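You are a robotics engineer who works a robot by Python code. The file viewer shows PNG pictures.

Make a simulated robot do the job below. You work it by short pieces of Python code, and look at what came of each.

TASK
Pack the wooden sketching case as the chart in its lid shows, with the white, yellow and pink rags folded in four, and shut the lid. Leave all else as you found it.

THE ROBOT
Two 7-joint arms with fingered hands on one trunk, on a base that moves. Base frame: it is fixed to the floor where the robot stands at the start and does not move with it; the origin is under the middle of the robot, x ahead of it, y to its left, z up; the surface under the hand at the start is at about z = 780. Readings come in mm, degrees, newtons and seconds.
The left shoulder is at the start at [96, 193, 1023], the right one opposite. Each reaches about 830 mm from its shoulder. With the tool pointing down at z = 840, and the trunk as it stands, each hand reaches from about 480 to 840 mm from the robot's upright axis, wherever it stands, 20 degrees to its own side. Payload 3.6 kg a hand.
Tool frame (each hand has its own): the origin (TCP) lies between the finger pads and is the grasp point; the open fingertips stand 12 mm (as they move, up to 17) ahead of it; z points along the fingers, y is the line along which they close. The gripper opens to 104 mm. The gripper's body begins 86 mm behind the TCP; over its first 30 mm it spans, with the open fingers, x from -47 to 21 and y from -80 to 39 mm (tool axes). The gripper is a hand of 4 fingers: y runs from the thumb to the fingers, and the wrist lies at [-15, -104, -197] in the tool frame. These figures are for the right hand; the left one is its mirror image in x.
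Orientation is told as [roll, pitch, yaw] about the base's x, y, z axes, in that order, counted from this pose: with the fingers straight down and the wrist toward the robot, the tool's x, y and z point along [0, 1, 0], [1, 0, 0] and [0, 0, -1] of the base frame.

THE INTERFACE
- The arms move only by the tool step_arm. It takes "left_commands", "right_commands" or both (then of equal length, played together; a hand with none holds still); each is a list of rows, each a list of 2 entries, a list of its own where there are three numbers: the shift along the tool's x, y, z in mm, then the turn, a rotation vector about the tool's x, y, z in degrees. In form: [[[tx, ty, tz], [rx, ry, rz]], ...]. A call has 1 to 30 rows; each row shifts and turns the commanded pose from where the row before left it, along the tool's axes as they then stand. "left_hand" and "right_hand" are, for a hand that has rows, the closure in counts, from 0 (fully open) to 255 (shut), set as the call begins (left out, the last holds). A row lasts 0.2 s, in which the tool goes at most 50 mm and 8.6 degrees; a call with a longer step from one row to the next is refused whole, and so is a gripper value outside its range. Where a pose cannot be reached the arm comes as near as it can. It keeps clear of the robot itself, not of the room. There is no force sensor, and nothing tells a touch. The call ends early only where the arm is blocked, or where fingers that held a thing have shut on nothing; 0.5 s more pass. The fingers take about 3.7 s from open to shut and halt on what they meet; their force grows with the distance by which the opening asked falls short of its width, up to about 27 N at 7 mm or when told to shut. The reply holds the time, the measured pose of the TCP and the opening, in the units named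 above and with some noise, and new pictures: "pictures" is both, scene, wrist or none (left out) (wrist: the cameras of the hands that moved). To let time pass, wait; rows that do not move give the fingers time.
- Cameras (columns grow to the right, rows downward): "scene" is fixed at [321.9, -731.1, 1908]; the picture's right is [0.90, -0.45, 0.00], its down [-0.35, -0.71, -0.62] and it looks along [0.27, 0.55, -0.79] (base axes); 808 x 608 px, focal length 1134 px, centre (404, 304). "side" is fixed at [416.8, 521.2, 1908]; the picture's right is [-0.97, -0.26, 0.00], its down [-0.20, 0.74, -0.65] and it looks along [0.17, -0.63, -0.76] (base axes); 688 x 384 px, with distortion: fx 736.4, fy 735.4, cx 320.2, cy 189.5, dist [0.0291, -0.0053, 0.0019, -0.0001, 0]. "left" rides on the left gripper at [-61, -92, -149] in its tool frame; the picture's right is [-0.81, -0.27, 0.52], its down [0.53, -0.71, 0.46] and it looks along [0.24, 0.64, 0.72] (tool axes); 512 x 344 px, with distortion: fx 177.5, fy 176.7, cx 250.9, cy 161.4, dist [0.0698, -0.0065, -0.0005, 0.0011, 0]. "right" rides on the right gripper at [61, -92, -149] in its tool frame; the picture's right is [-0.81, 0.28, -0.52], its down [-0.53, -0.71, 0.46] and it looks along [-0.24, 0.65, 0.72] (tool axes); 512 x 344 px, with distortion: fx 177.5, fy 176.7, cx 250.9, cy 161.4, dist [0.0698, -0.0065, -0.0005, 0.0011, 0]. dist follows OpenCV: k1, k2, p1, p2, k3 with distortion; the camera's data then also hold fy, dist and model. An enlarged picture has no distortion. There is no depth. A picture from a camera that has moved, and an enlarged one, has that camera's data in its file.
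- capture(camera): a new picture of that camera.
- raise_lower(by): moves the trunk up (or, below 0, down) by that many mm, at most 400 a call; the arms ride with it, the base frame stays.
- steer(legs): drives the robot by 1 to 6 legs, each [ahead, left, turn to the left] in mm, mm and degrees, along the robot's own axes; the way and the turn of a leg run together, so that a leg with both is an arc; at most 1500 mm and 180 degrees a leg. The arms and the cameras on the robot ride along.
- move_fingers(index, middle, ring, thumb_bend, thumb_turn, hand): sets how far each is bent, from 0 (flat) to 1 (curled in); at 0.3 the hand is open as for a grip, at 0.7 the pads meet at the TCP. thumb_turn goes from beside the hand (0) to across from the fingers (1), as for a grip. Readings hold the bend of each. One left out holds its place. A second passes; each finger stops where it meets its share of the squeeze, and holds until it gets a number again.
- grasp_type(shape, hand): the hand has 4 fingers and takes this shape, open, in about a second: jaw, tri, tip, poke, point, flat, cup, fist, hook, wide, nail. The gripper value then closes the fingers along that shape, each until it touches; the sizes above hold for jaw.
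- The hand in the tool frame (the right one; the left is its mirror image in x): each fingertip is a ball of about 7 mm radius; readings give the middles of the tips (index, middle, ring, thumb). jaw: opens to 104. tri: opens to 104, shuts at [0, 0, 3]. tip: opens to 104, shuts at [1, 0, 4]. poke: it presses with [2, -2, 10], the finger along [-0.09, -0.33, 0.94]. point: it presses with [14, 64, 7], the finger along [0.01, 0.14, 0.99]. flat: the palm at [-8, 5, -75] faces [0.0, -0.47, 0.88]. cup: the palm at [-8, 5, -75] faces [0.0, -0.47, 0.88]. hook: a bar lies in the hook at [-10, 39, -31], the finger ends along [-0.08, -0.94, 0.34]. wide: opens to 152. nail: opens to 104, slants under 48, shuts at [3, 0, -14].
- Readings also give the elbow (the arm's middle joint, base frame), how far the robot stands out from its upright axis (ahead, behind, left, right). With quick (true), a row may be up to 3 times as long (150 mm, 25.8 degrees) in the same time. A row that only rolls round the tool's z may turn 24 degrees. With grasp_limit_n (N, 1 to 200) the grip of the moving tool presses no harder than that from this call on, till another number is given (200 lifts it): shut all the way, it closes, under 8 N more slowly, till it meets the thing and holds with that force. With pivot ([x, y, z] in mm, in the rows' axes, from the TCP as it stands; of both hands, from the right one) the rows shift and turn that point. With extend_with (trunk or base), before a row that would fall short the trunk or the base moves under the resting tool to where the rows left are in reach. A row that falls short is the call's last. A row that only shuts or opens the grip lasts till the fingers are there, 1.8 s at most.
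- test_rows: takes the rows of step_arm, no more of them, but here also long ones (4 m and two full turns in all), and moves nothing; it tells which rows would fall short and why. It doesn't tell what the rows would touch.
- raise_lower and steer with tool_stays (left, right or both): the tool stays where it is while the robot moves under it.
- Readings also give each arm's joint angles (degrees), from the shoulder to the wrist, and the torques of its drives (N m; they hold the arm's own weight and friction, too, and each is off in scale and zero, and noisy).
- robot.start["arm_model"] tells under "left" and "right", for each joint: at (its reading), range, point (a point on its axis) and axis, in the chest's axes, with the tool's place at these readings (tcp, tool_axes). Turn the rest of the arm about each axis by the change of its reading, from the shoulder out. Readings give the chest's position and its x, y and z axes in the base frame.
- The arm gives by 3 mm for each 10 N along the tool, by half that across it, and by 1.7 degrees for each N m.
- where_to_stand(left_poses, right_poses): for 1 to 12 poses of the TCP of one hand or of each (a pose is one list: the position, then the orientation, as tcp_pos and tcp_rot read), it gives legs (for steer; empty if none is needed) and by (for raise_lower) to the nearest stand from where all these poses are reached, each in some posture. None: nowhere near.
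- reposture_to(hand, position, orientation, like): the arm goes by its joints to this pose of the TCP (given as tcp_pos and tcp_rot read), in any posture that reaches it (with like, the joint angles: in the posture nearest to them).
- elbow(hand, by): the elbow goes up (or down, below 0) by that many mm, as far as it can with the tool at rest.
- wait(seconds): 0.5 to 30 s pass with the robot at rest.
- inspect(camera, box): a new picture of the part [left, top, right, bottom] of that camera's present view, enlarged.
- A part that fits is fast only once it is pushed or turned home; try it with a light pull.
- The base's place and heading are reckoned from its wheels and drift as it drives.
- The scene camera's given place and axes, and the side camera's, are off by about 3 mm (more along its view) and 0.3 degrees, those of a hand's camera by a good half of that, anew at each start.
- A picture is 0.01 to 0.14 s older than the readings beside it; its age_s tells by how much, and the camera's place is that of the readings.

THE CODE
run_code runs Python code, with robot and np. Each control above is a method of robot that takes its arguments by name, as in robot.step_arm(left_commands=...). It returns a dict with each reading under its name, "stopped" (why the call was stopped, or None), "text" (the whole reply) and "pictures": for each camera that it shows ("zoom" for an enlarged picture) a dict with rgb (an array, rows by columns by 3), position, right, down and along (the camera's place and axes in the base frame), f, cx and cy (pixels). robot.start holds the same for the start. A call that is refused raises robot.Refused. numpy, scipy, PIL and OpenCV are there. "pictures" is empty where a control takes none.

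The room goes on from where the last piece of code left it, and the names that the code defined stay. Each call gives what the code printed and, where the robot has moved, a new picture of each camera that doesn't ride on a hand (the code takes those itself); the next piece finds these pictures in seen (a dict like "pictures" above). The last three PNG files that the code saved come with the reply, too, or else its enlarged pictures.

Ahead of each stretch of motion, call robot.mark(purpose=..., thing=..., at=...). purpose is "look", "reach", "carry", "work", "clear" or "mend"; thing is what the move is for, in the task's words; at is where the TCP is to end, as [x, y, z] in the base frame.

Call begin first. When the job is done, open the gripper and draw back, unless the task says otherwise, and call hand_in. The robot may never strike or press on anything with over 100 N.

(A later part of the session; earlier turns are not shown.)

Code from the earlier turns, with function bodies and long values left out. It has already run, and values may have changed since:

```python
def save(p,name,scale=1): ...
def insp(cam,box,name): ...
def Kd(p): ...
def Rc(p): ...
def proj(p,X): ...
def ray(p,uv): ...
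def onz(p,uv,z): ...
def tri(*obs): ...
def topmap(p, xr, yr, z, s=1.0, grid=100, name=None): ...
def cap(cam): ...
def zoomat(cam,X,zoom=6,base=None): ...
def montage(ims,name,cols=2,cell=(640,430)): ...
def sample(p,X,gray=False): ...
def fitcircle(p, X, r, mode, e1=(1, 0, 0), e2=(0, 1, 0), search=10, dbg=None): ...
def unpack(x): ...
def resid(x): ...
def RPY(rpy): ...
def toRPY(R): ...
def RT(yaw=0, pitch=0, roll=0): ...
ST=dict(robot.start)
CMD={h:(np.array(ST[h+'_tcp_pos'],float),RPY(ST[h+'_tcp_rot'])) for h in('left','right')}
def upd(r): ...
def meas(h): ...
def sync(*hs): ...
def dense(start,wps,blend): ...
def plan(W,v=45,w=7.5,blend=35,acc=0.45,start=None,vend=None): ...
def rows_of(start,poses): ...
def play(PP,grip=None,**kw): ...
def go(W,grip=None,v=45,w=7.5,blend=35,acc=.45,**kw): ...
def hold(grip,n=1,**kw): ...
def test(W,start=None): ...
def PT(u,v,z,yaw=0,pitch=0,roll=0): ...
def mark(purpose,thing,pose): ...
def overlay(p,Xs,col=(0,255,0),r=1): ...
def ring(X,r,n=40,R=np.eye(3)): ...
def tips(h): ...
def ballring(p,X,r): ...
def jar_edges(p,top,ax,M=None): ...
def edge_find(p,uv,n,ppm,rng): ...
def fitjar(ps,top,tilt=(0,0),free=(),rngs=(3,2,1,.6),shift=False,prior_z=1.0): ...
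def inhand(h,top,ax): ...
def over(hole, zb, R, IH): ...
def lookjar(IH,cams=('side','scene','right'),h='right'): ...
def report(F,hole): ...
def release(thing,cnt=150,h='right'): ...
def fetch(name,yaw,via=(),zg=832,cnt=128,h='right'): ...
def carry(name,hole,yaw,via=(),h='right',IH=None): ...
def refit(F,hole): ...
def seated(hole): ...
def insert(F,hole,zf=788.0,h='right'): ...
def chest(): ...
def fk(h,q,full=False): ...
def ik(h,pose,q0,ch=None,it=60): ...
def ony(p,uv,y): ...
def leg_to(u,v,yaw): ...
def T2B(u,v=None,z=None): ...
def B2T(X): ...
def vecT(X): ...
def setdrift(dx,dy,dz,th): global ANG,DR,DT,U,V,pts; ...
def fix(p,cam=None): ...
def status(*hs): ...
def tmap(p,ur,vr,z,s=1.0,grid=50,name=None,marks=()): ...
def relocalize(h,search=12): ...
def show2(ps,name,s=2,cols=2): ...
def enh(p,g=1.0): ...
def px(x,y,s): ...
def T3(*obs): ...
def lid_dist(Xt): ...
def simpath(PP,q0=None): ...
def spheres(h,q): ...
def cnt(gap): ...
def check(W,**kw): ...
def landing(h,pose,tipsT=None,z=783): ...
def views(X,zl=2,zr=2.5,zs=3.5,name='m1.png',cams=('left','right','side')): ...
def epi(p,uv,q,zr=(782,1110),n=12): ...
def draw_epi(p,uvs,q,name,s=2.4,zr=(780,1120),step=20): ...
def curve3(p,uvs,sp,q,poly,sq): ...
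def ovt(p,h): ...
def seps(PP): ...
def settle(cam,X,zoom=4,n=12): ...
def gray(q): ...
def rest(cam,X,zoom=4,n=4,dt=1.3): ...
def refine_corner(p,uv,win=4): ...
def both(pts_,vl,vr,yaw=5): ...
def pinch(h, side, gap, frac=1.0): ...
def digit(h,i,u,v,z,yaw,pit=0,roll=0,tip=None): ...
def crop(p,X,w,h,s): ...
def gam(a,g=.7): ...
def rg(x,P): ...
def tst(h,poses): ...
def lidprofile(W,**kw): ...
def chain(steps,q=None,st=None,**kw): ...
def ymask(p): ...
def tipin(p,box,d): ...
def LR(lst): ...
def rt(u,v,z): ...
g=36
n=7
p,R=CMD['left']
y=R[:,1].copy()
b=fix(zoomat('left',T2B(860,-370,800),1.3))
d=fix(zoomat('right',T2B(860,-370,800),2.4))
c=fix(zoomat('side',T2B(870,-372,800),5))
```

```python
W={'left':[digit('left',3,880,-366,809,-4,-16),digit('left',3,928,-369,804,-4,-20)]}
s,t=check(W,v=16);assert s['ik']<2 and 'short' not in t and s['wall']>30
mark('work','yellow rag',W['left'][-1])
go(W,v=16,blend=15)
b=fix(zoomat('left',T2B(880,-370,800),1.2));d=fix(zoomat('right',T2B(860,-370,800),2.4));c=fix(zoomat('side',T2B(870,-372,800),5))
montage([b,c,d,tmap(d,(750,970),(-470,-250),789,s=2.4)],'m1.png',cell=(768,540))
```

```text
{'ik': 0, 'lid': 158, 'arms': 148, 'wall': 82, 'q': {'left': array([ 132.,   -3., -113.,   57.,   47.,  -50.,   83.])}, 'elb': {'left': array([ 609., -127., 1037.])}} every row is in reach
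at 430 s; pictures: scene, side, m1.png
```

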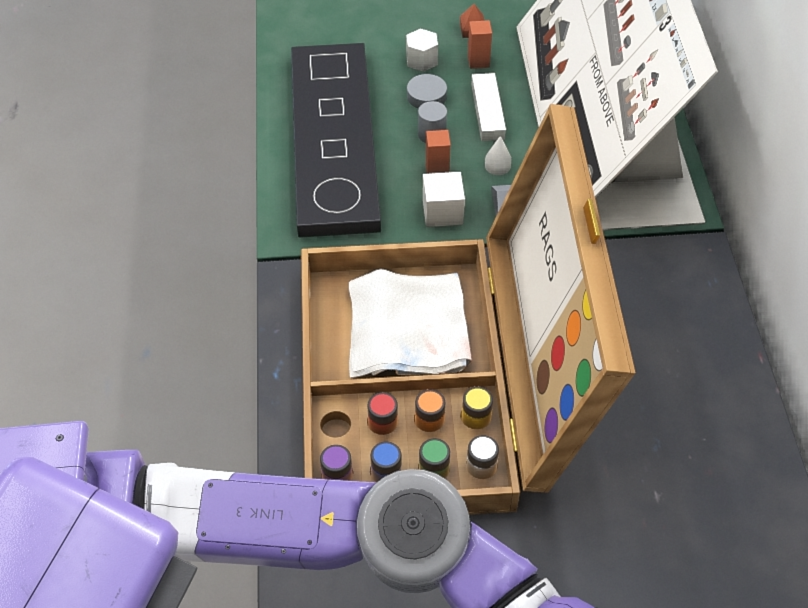

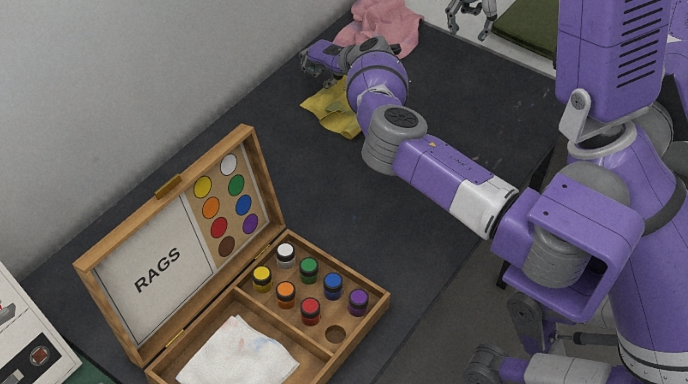

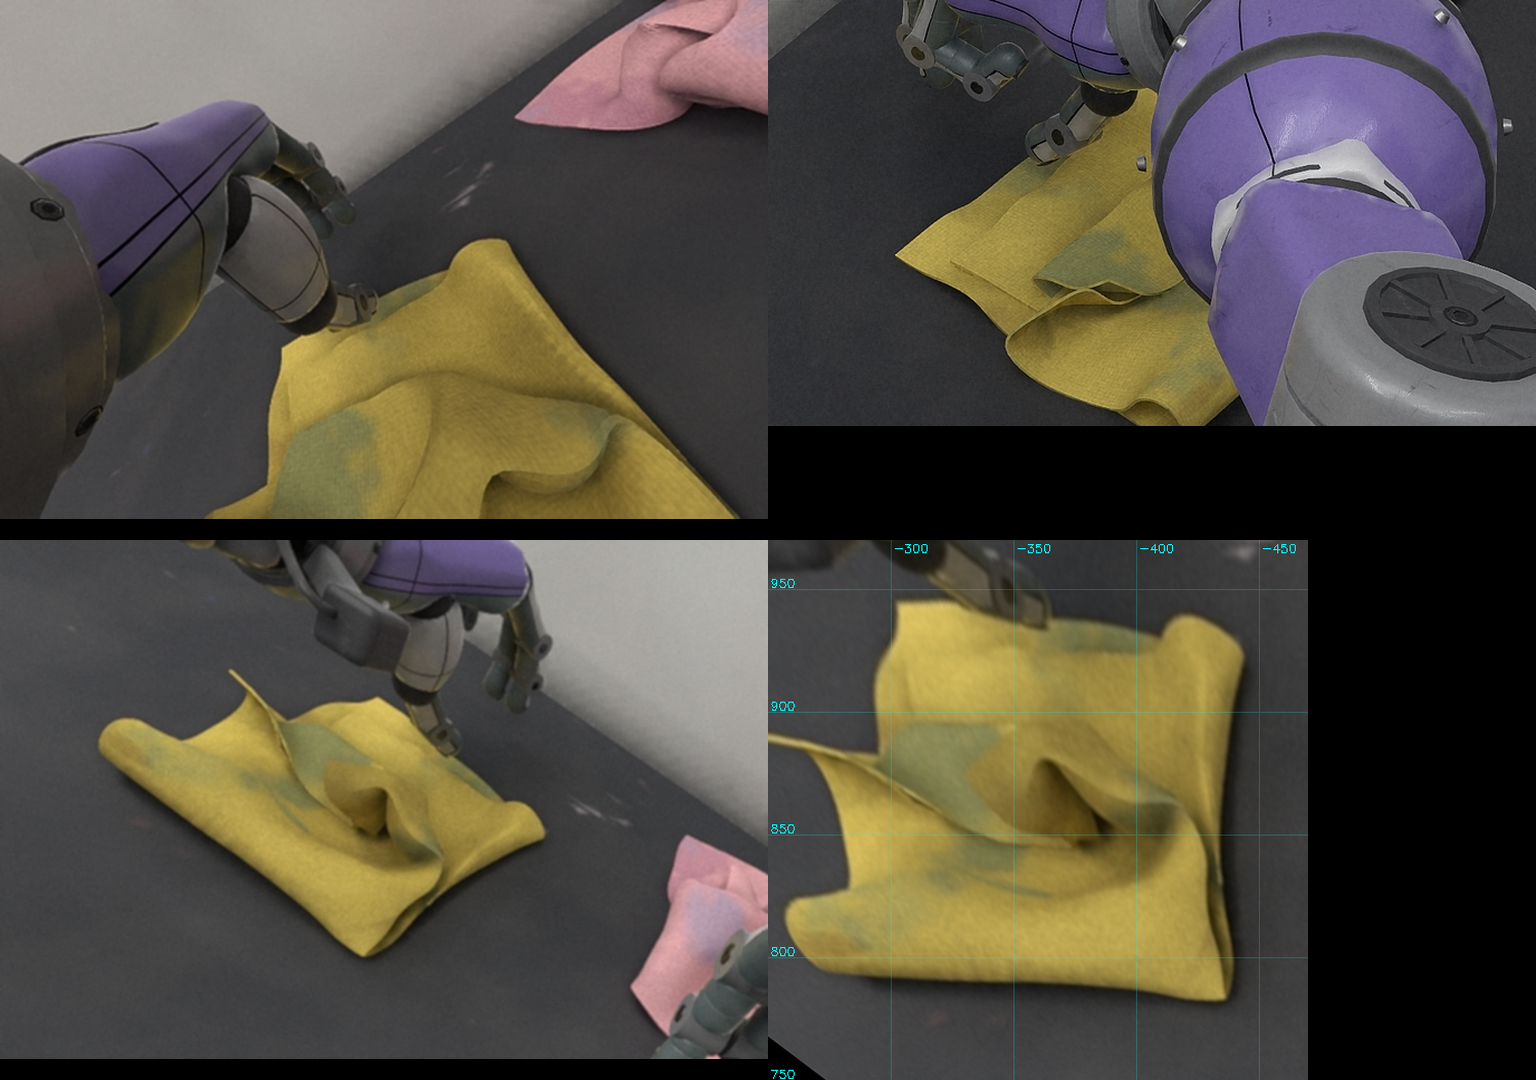

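```python
def lt(u,v,z,p=-18): return digit('left',3,u,v,z,-4,p)
W={'left':[lt(915,-367,842),lt(835,-357,846),lt(818,-356,815),lt(822,-356,796.5)]}
W2={'left':[lt(870,-359,797),lt(932,-363,799)]}
s,t=check({'left':W['left']+W2['left']},blend=8);assert s['ik']<2 and 'short' not in t and s['wall']>30
mark('mend','yellow rag',W2['left'][-1])
go(W,v=[30,35,20,12],blend=[18,15,5,0])
go(W2,v=14,blend=15)
b=fix(zoomat('left',T2B(880,-370,800),1.2));d=fix(zoomat('right',T2B(860,-370,800),2.4));c=fix(zoomat('side',T2B(870,-372,800),5))
montage([b,c,d,tmap(d,(750,970),(-470,-250),789,s=2.4)],'m1.png',cell=(768,540))
```

```text
{'ik': 0, 'lid': 143, 'arms': 152, 'wall': 77, 'q': {'left': array([ 128.,   -3., -107.,   54.,   47.,  -50.,   77.])}, 'elb': {'left': array([ 609., -125., 1024.])}} every row is in reach
at 435 s; pictures: scene, side, m1.png
```

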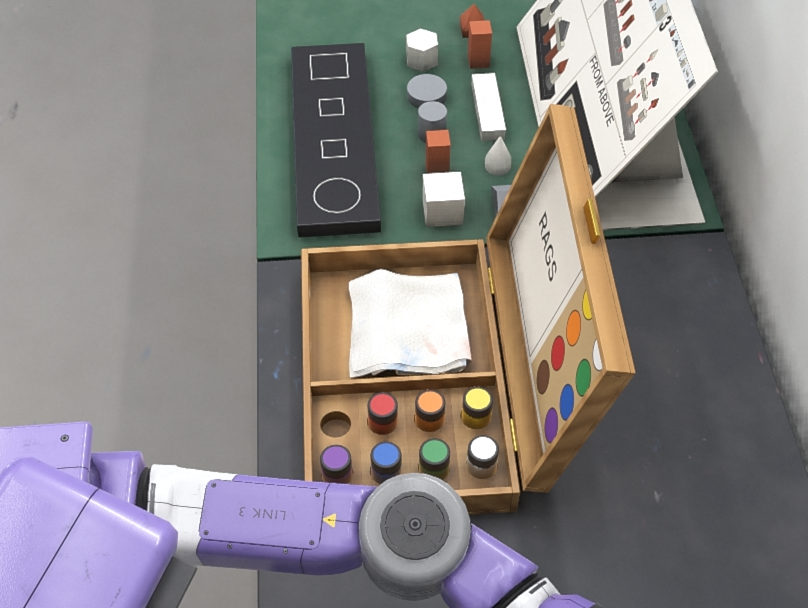

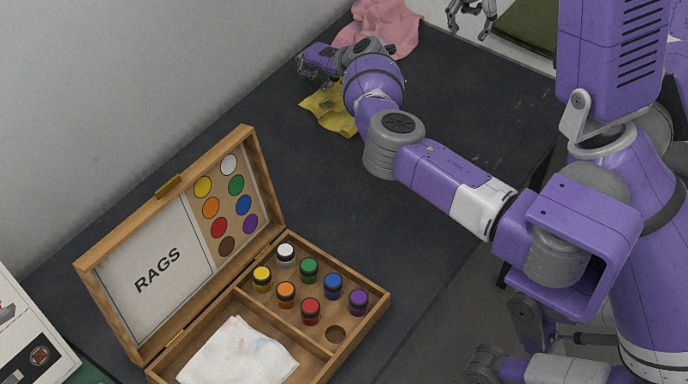

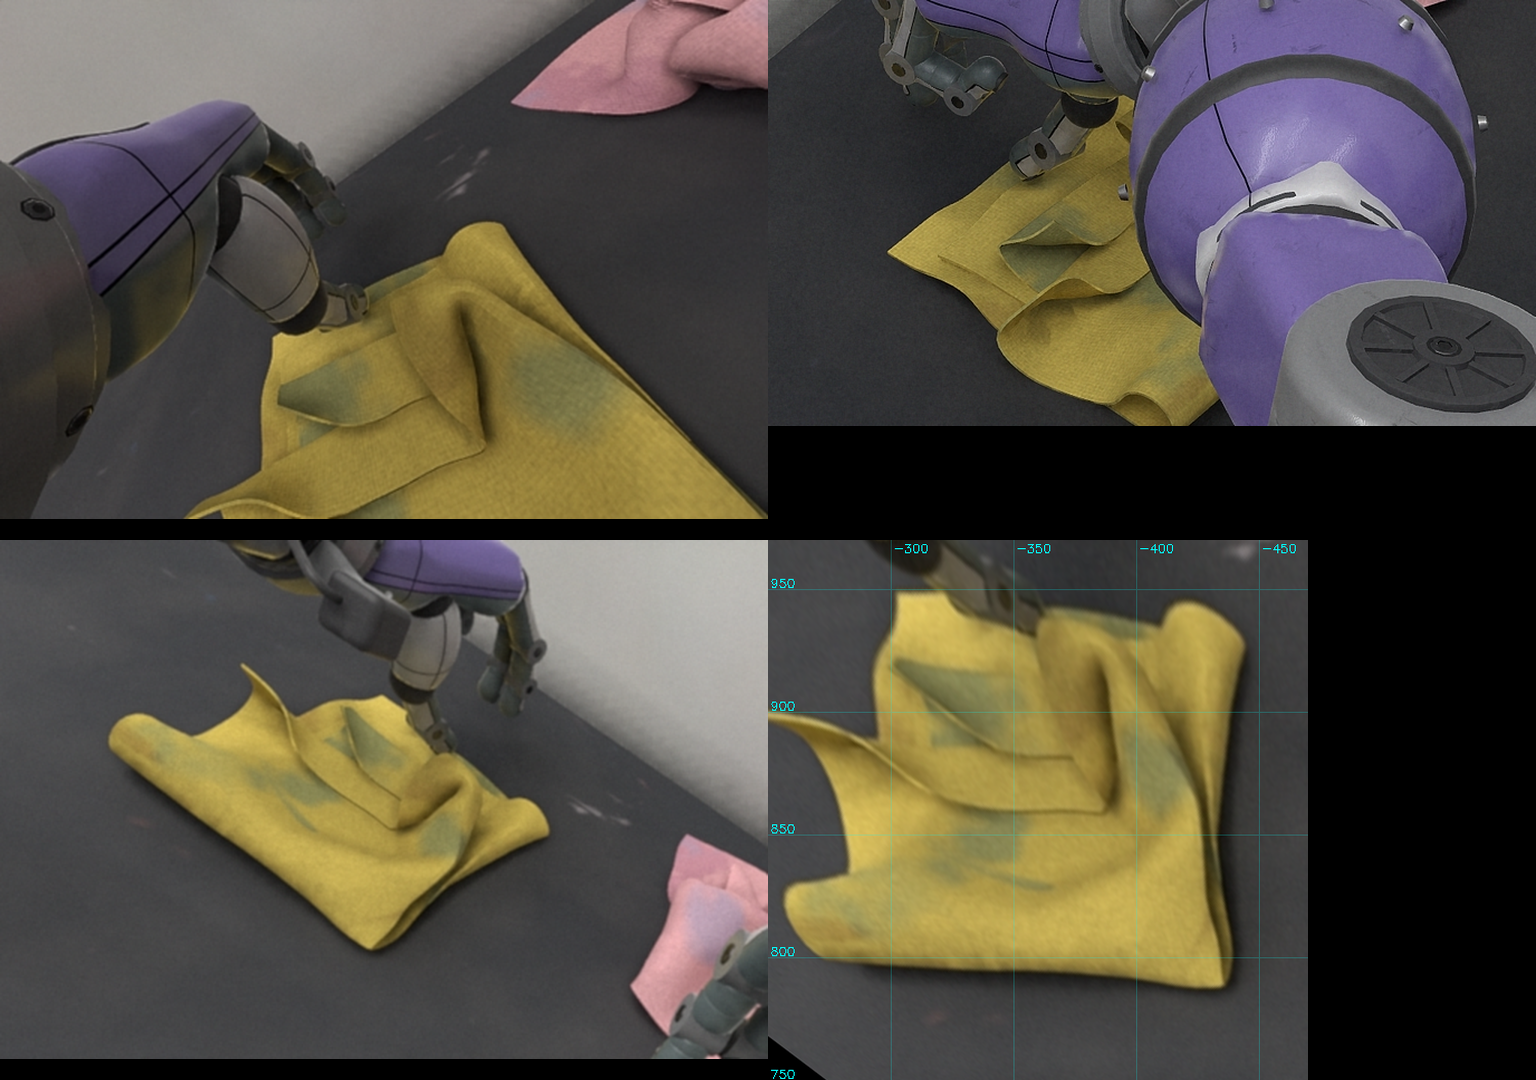

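```python
X=T2B(880,-380,800)
b=fix(zoomat('left',X,2.6));d=fix(zoomat('right',X,5.5));c=fix(zoomat('side',T2B(890,-340,800),6))
montage([enh(b),enh(d),enh(c)],'m1.png',cell=(768,520))
```

```text
at 435 s; pictures: m1.png
```

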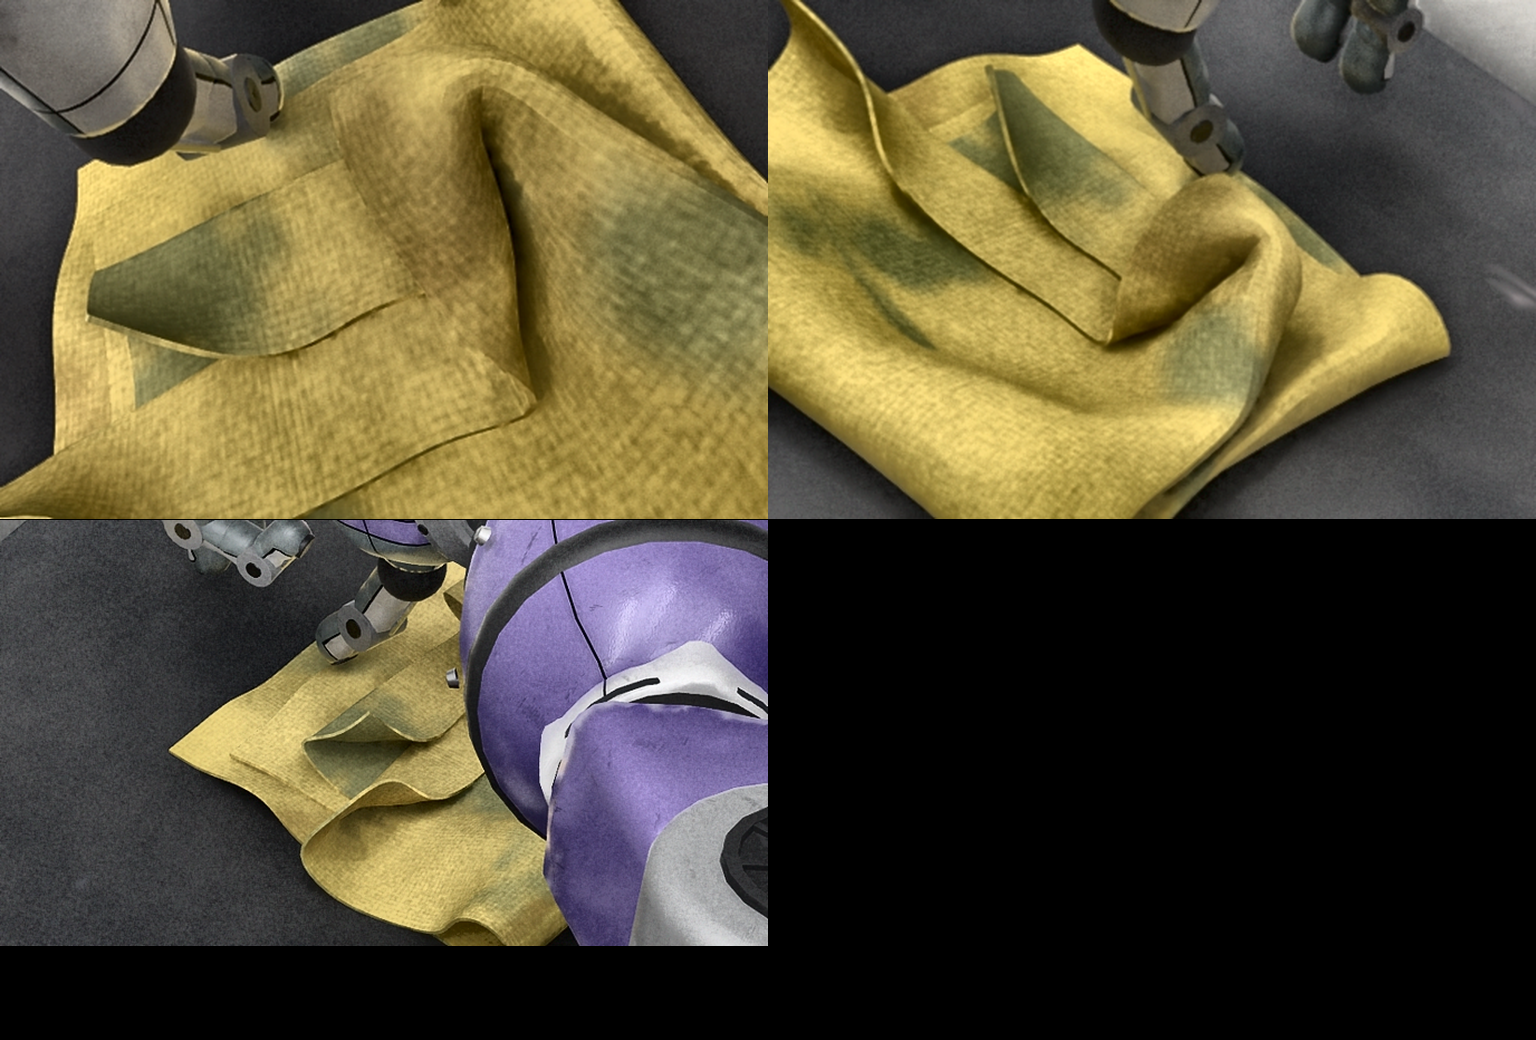

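```python
for nm,l_,r_ in[('tip',(535,410),(1110,342)),('arch in',(483,92),(1260,238)),('C',(88,318),(988,67)),('hem join',(425,293),(1120,280))]:
    print(nm);T3((b,px(*l_,1.5)),(d,px(r_[0]-768,r_[1],1.5)))
```

```text
tip
[ 858.6 -389.9  791.8] [0.6, 0.6]
arch in
[ 884.2 -409.7  824.1] [0.5, 0.5]
C
[ 890.4 -326.4  815. ] [0.3, 0.3]
hem join
[ 875.2 -381.3  796.3] [1.6, 1.6]
at 435 s; pictures: none, as the robot has not moved
```

```python
W={'left':[lt(920,-367,846),lt(850,-397,850),lt(843,-401,820),lt(847,-402,802)]}
W2={'left':[lt(885,-408,801),lt(938,-414,805)]}
s,t=check({'left':W['left']+W2['left']},blend=8);assert s['ik']<2 and 'short' not in t and s['wall']>30 and s['arms']>40
mark('mend','yellow rag',W2['left'][-1])
go(W,v=[30,35,20,12],blend=[18,15,5,0])
go(W2,v=14,blend=15)
b=fix(zoomat('left',T2B(880,-370,800),1.2));d=fix(zoomat('right',T2B(860,-370,800),2.4));c=fix(zoomat('side',T2B(870,-372,800),5))
montage([b,c,d,tmap(d,(750,970),(-470,-250),789,s=2.4)],'m1.png',cell=(768,540))
```

```text
{'ik': 0, 'lid': 159, 'arms': 108, 'wall': 71, 'q': {'left': array([ 124.,  -16., -101.,   33.,   48.,  -49.,   67.])}, 'elb': {'left': array([ 591., -195., 1006.])}} every row is in reach
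at 440 s; pictures: scene, side, m1.png
```

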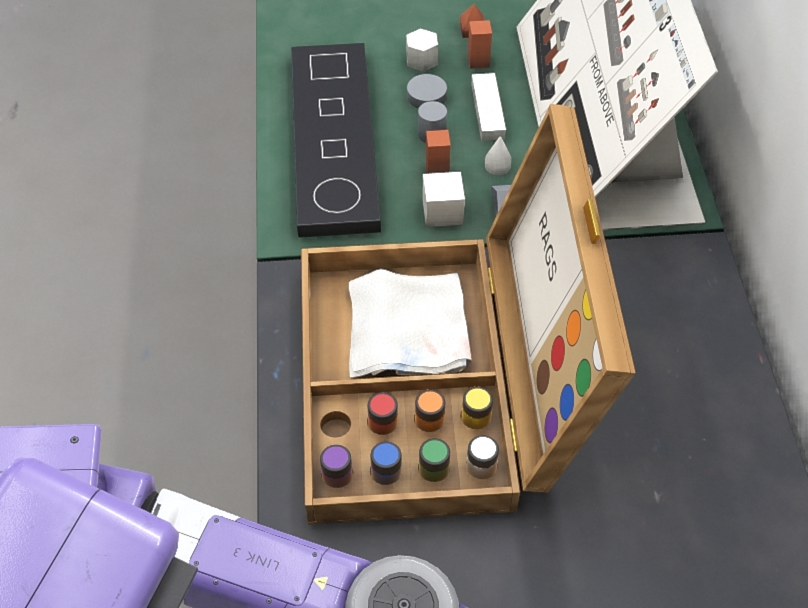

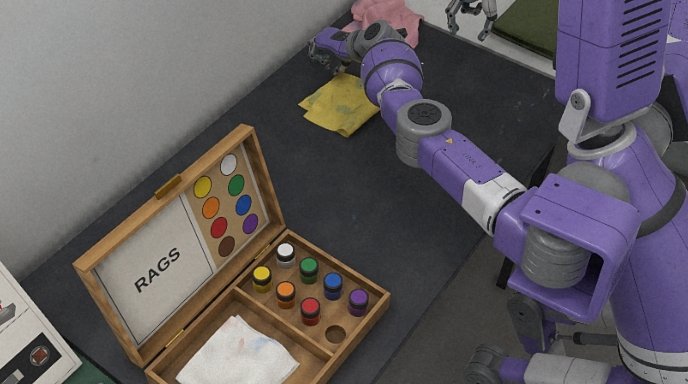

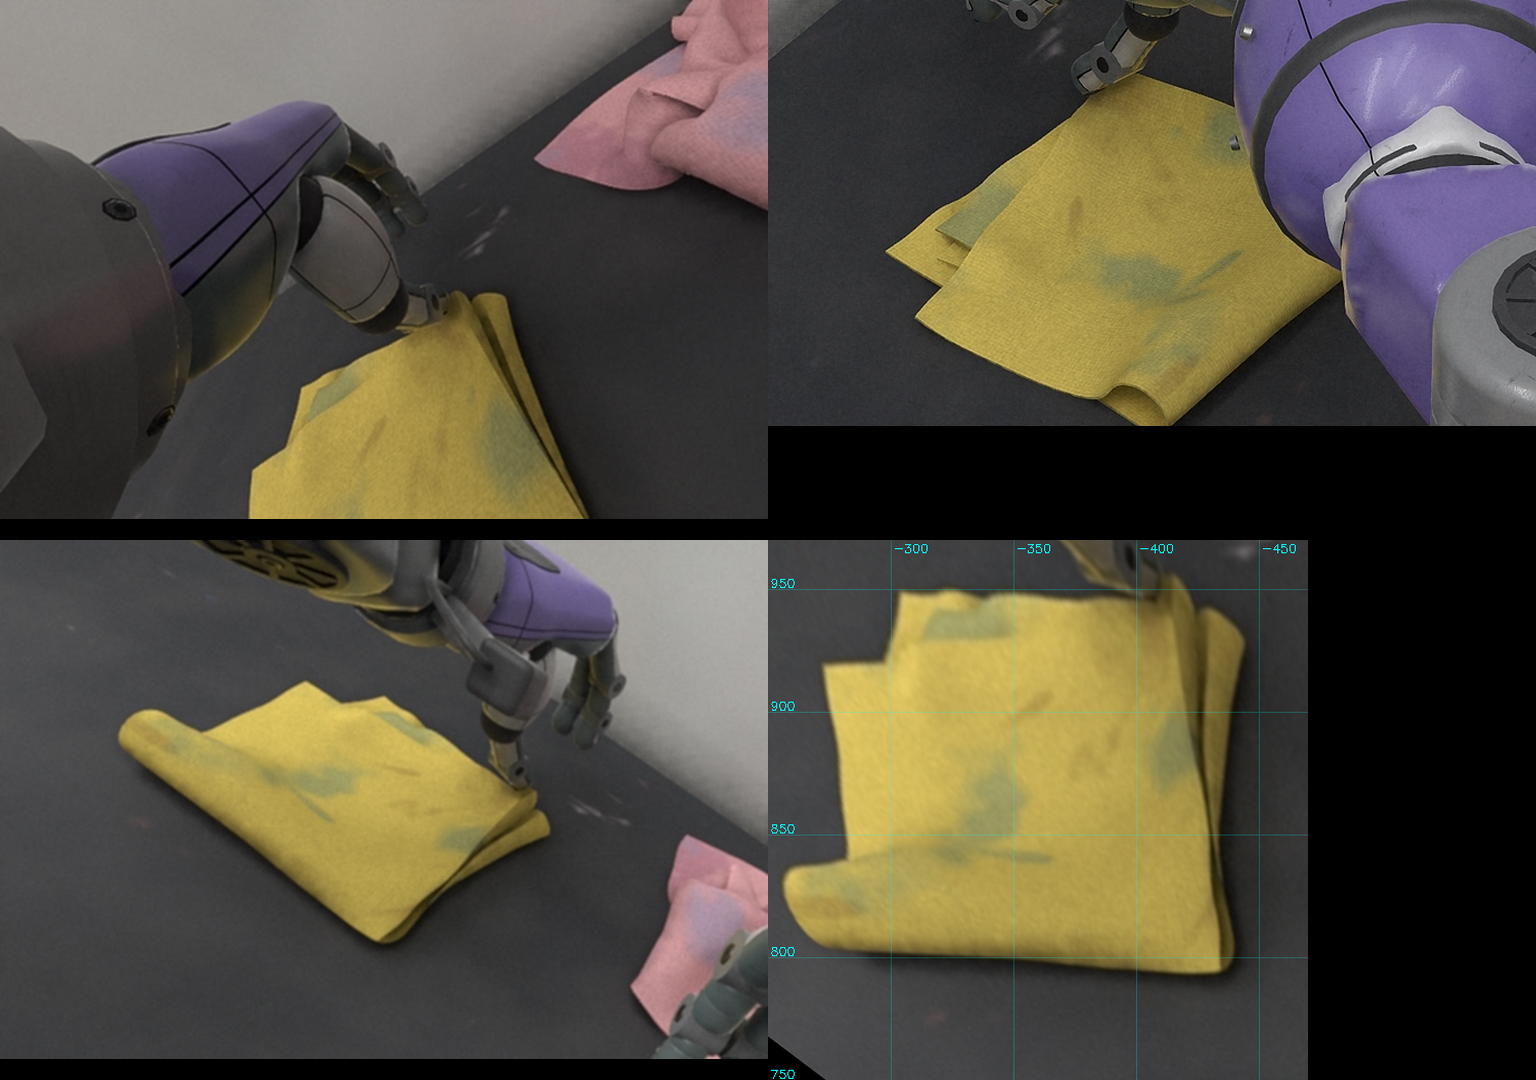

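```python
tT=[0.5,-21.5,3.3]
P=digit('left',3,788,-358,787.0,-3,-6,tip=tT);print(B2T(P[0]))
W={'left':[lt(930,-410,835),PT(830,-365,845,-3,-8),(P[0]+[0,0,22],P[1])]}
s,t=check({'left':W['left']+[P]},blend=8);assert s['ik']<2 and 'short' not in t
mark('reach','yellow rag',P)
go(W,{'left':cnt(28)},v=[25,35,20],blend=[15,15,0])
L=landing('left',P)
b=fix(zoomat('left',T2B(810,-360,790),2));d=fix(zoomat('right',T2B(810,-360,790),3.5))
montage([overlay(b,L),overlay(d,L)],'m1.png',cell=(768,540));print(ST['left_finger_gap'])
```

```text
[ 808.98227799 -359.60032077  792.52928421]
{'ik': 0, 'lid': 127, 'arms': 118, 'wall': 73, 'q': {'left': array([122.,  10., -92.,  90.,  42., -80.,  83.])}, 'elb': {'left': array([610., -59., 994.])}} every row is in reach
[[ 829.5 -370.5  790.6]
 [ 788.1 -358.2  786.8]]
28.1
at 442 s; pictures: scene, side, m1.png
```

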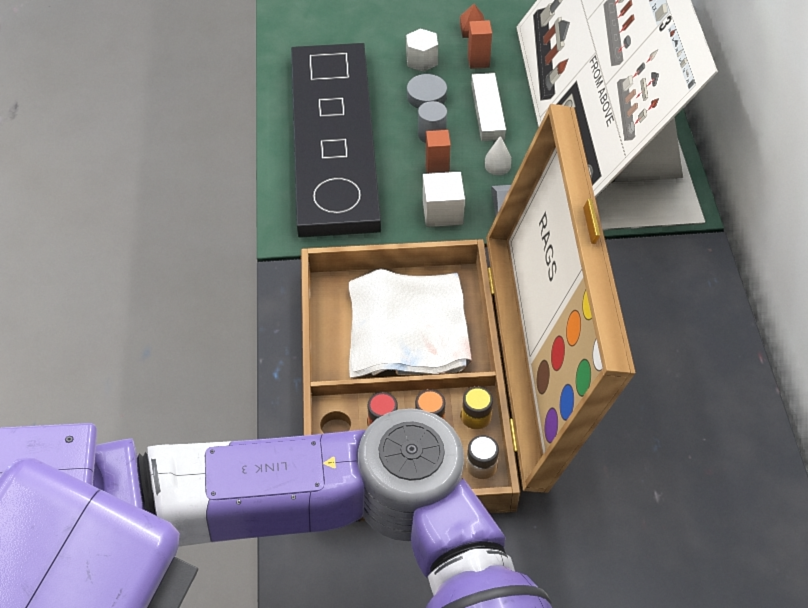

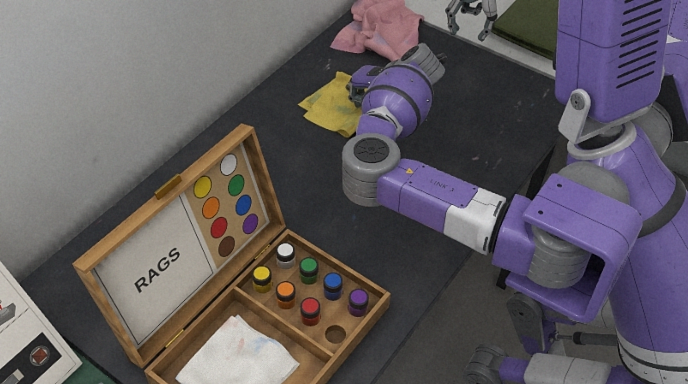

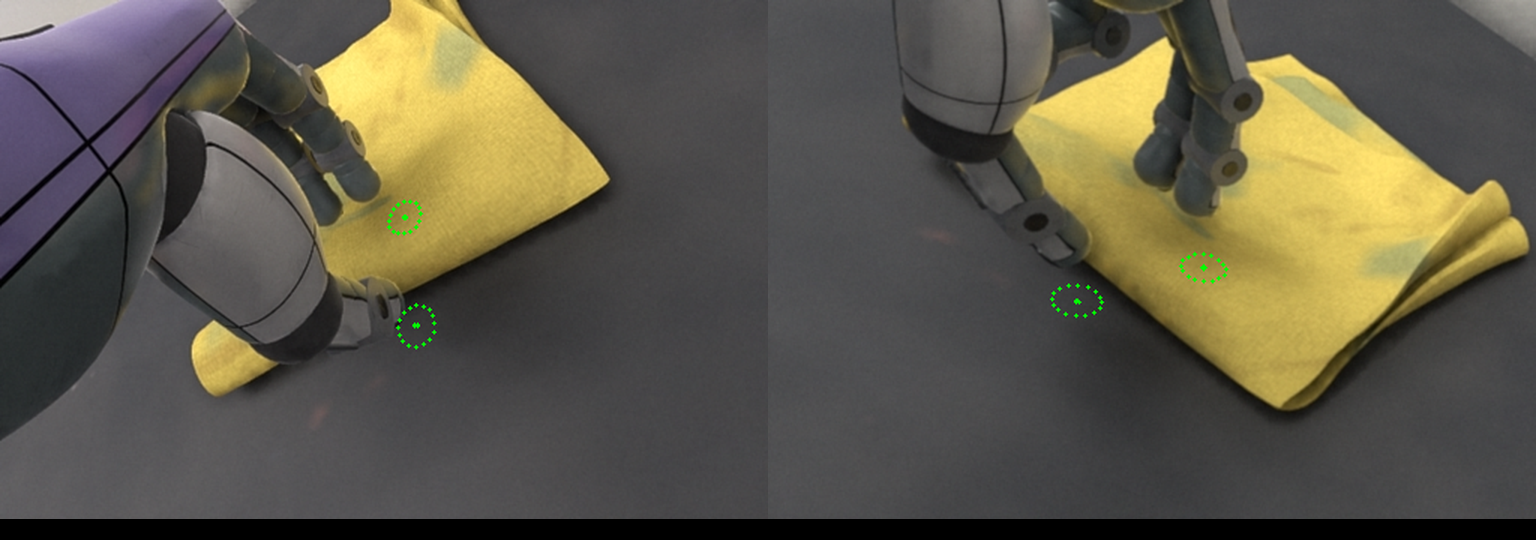

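```python
P=digit('left',3,791,-358,787.0,-3,-6)
go({'left':[P]},v=12)
pinch('left',+1,28.5,.8)
status('left');print(ST['left_fingertips'])
b0=fix(zoomat('right',T2B(820,-360,800),3.5))
mark('carry','yellow rag',PT(480,268,1000))
go({'left':[PT(822,-360,830,-3,-4),PT(826,-358,880,-3,0)]},v=16,blend=15)
status('left')
b=fix(zoomat('left',T2B(850,-360,830),1.6));d=fix(zoomat('right',T2B(850,-360,830),2.6))
montage([b0,b,d],'m1.png',cell=(768,540))
```

```text
left T [ 822.6 -361.4  794.6] rpy [-0.3 -6.2 -3.1] err [-0.6 -1.4  1.9] [-0.4 -0.1 -0.2] gap 0.0 q [122.4, 8.6, -92.6, 86.4, 43.4, -76.8, 81.3] elb [611. -64. 999.]
t 444.8 stopped None
[[-8.2, 1.5, 4.4], [8.3, 0.9, 3.5], [24.7, -7.1, -57.7], [-0.1, -13.1, 4.1]]
left T [ 826.  -358.5  879.8] rpy [-0.1 -0.3 -3.2] err [ 0.  -0.5 -0.2] [-0.2 -0.2 -0.2] gap 0.0 q [130.4, 7.2, -85.0, 80.3, 57.7, -82.8, 70.4] elb [ 611.  -71. 1045.]
t 446.9 stopped None
at 449 s; pictures: scene, side, m1.png
```

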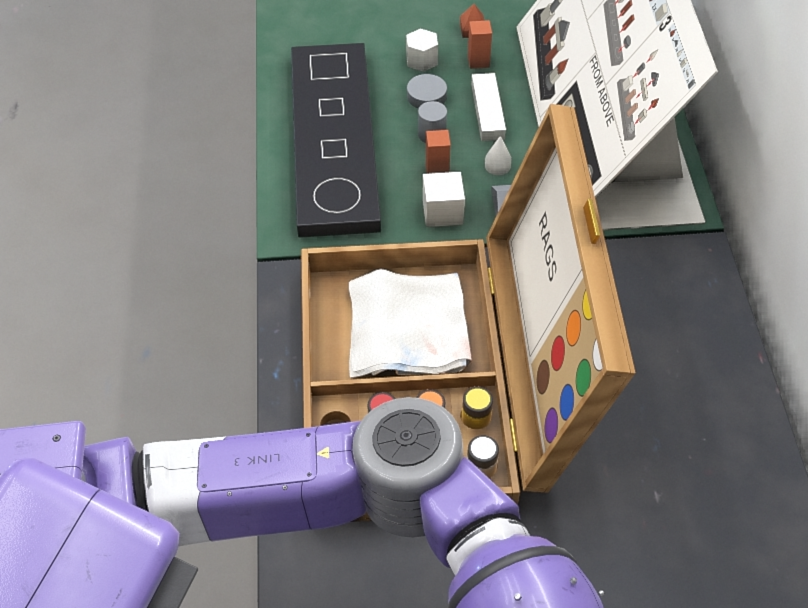

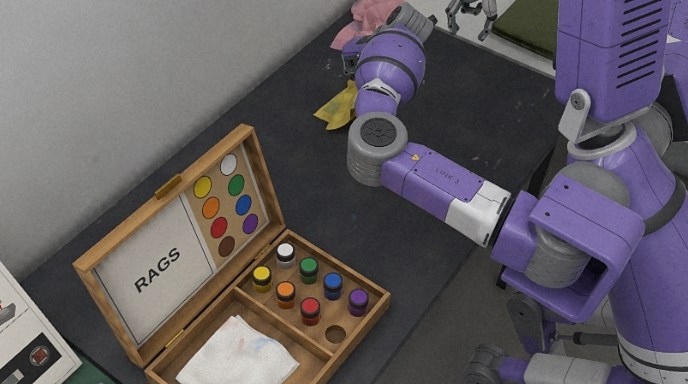

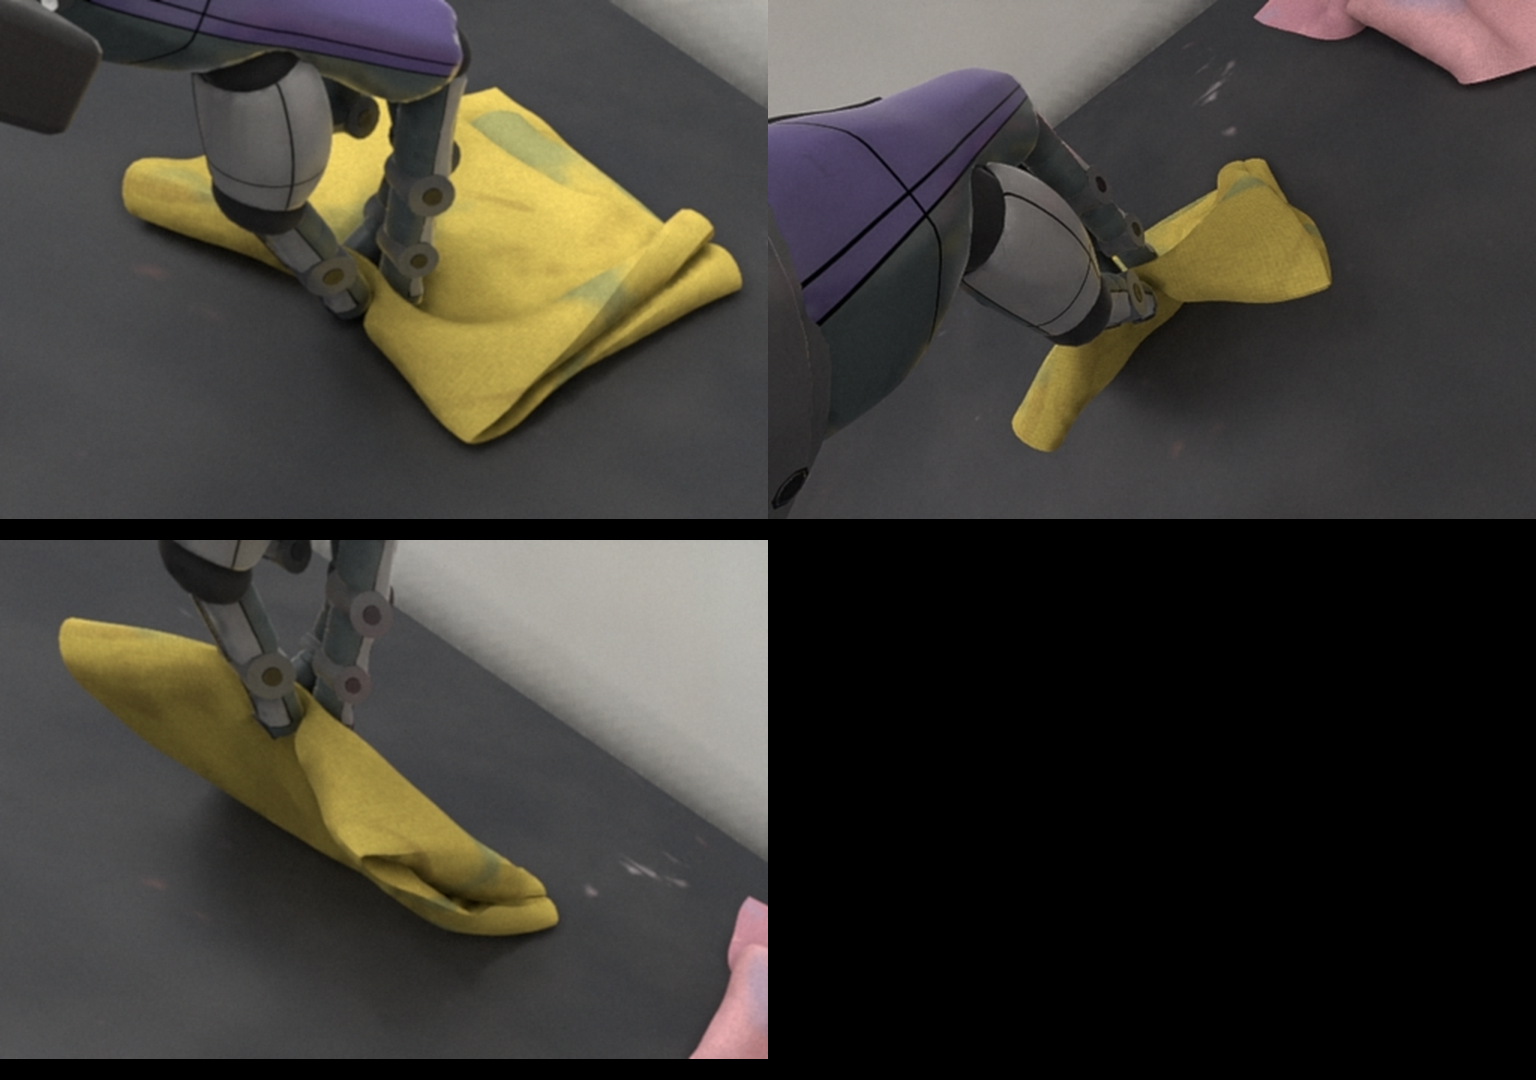

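```python
W={'left':[PT(815,-340,965,-3,0),PT(640,-110,1015,-2,0),PT(520,120,1012,0,0),PT(472,268,985,0,0)]}
s,t=check(W,v=36,blend=[40,70,60,0],acc=.25);assert s['ik']<2 and 'short' not in t and s['lid']>25
mark('carry','yellow rag',W['left'][-1])
go(W,v=36,blend=[40,70,60,0],acc=.25)
status('left');upd(robot.wait(seconds=1.5))
X=T2B(475,268,900)
b=fix(zoomat('left',X,1.8));d=fix(zoomat('scene',X,3.5));c=fix(zoomat('side',X,3))
montage([b,d,c],'m1.png',cell=(768,560))
```

```text
{'ik': 0, 'lid': 140, 'arms': 161, 'wall': 194, 'q': {'left': array([144., 121., -65., 107., 102., -94., -11.])}, 'elb': {'left': array([164., 199., 994.])}} every row is in reach
left T [472.7 268.6 983.5] rpy [ 0.1  0.2 -0.1] err [ 0.7  0.6 -1.5] [ 0.2  0.2 -0.1] gap 0.0 q [144.5, 120.3, -65.7, 106.7, 101.4, -94.6, -11.5] elb [165. 199. 993.]
t 458.4 stopped None
at 463 s; pictures: scene, side, m1.png
```

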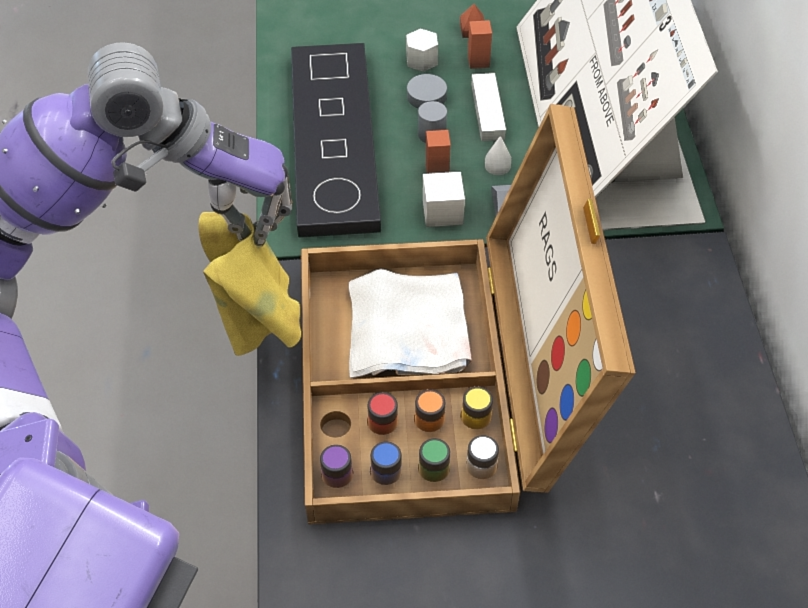

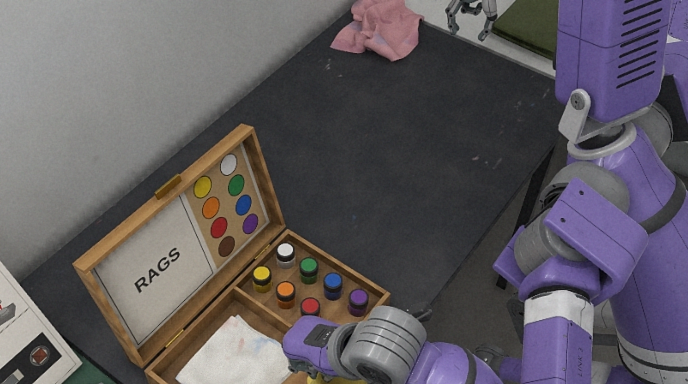

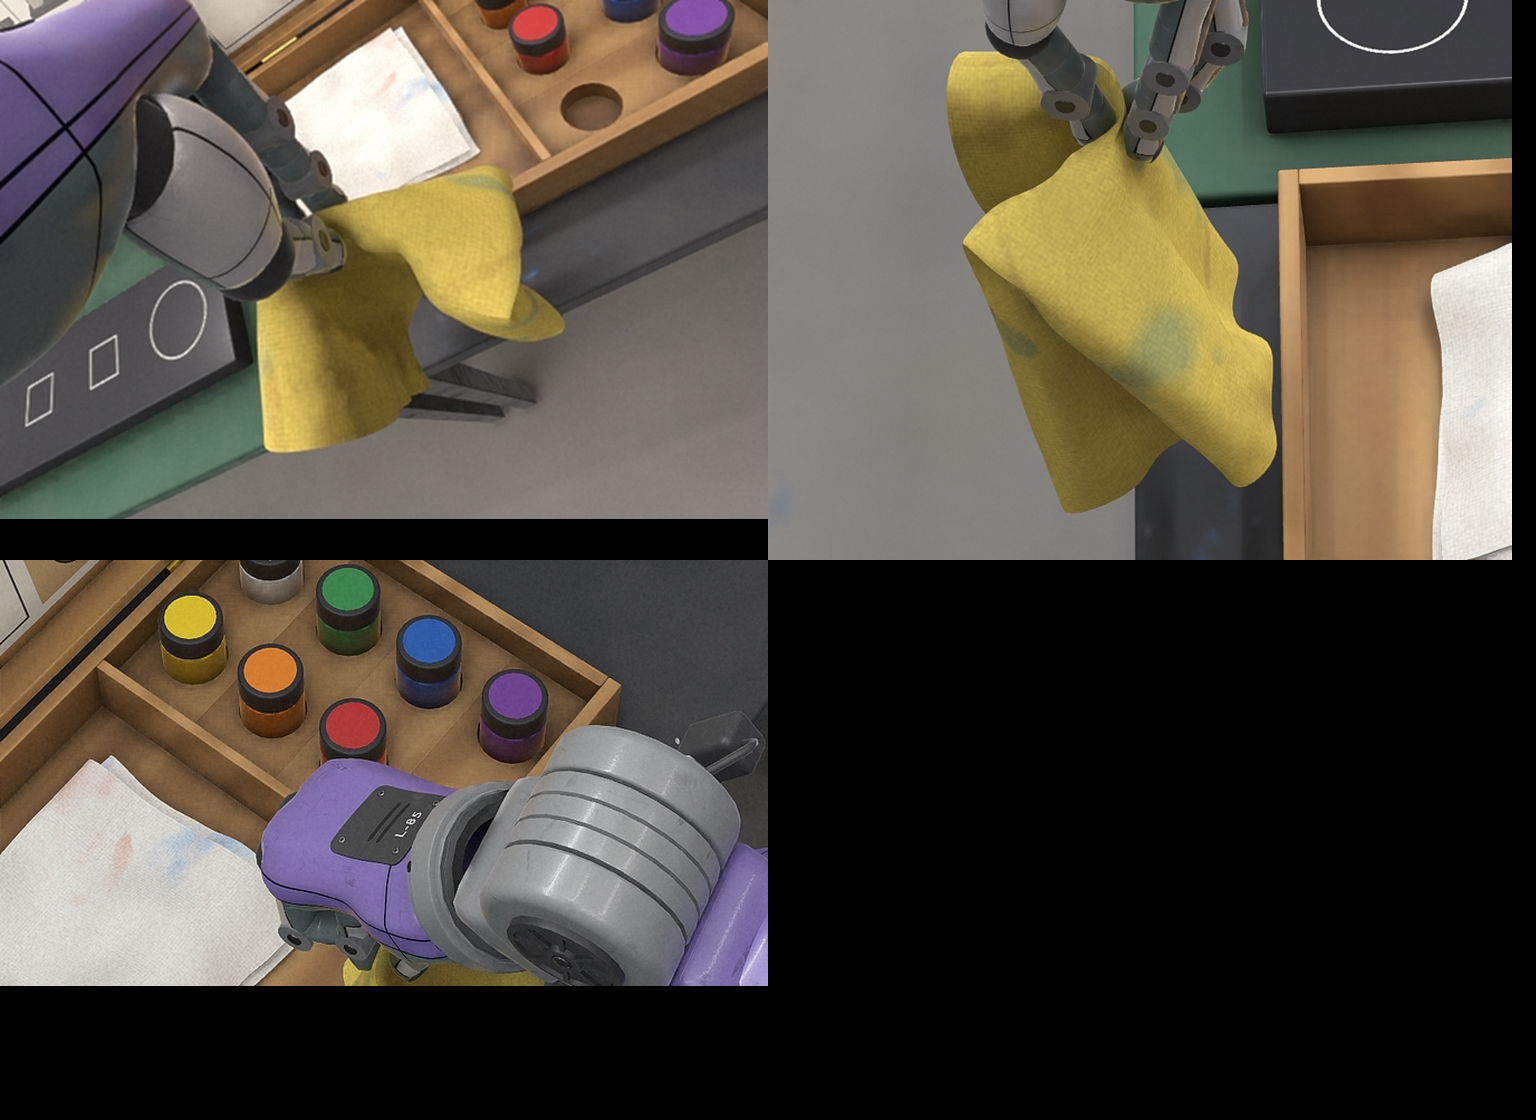

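```python
W={'left':[PT(470,268,942,0,3),PT(545,268,930,0,14),PT(605,268,892,0,20),PT(652,268,848,0,15),PT(676,268,818,0,4)]}
s,t=check(W,v=18,blend=18,acc=.3);assert s['ik']<2 and 'short' not in t and s['lid']>4
mark('carry','yellow rag',W['left'][-1])
go(W,v=18,blend=18,acc=.3)
status('left')
X=T2B(620,268,800)
b=fix(zoomat('left',X,1.3));d=fix(zoomat('scene',X,3.5))
montage([b,d],'m1.png',cell=(768,578))
```

```text
{'ik': 0, 'lid': 13, 'arms': 408, 'wall': 339, 'q': {'left': array([126.,  95., -89.,  90.,  93., -57.,  -6.])}, 'elb': {'left': array([ 301.,  230., 1023.])}} every row is in reach
left T [676.5 267.2 817.4] rpy [-0.   3.9 -0.1] err [ 0.5 -0.8 -0.6] [-0.  -0.1 -0.1] gap 0.0 q [123.7, 94.7, -87.6, 90.3, 93.3, -56.4, -5.6] elb [ 301.  230. 1024.]
t 471.4 stopped None
at 471 s; pictures: scene, side, m1.png
```

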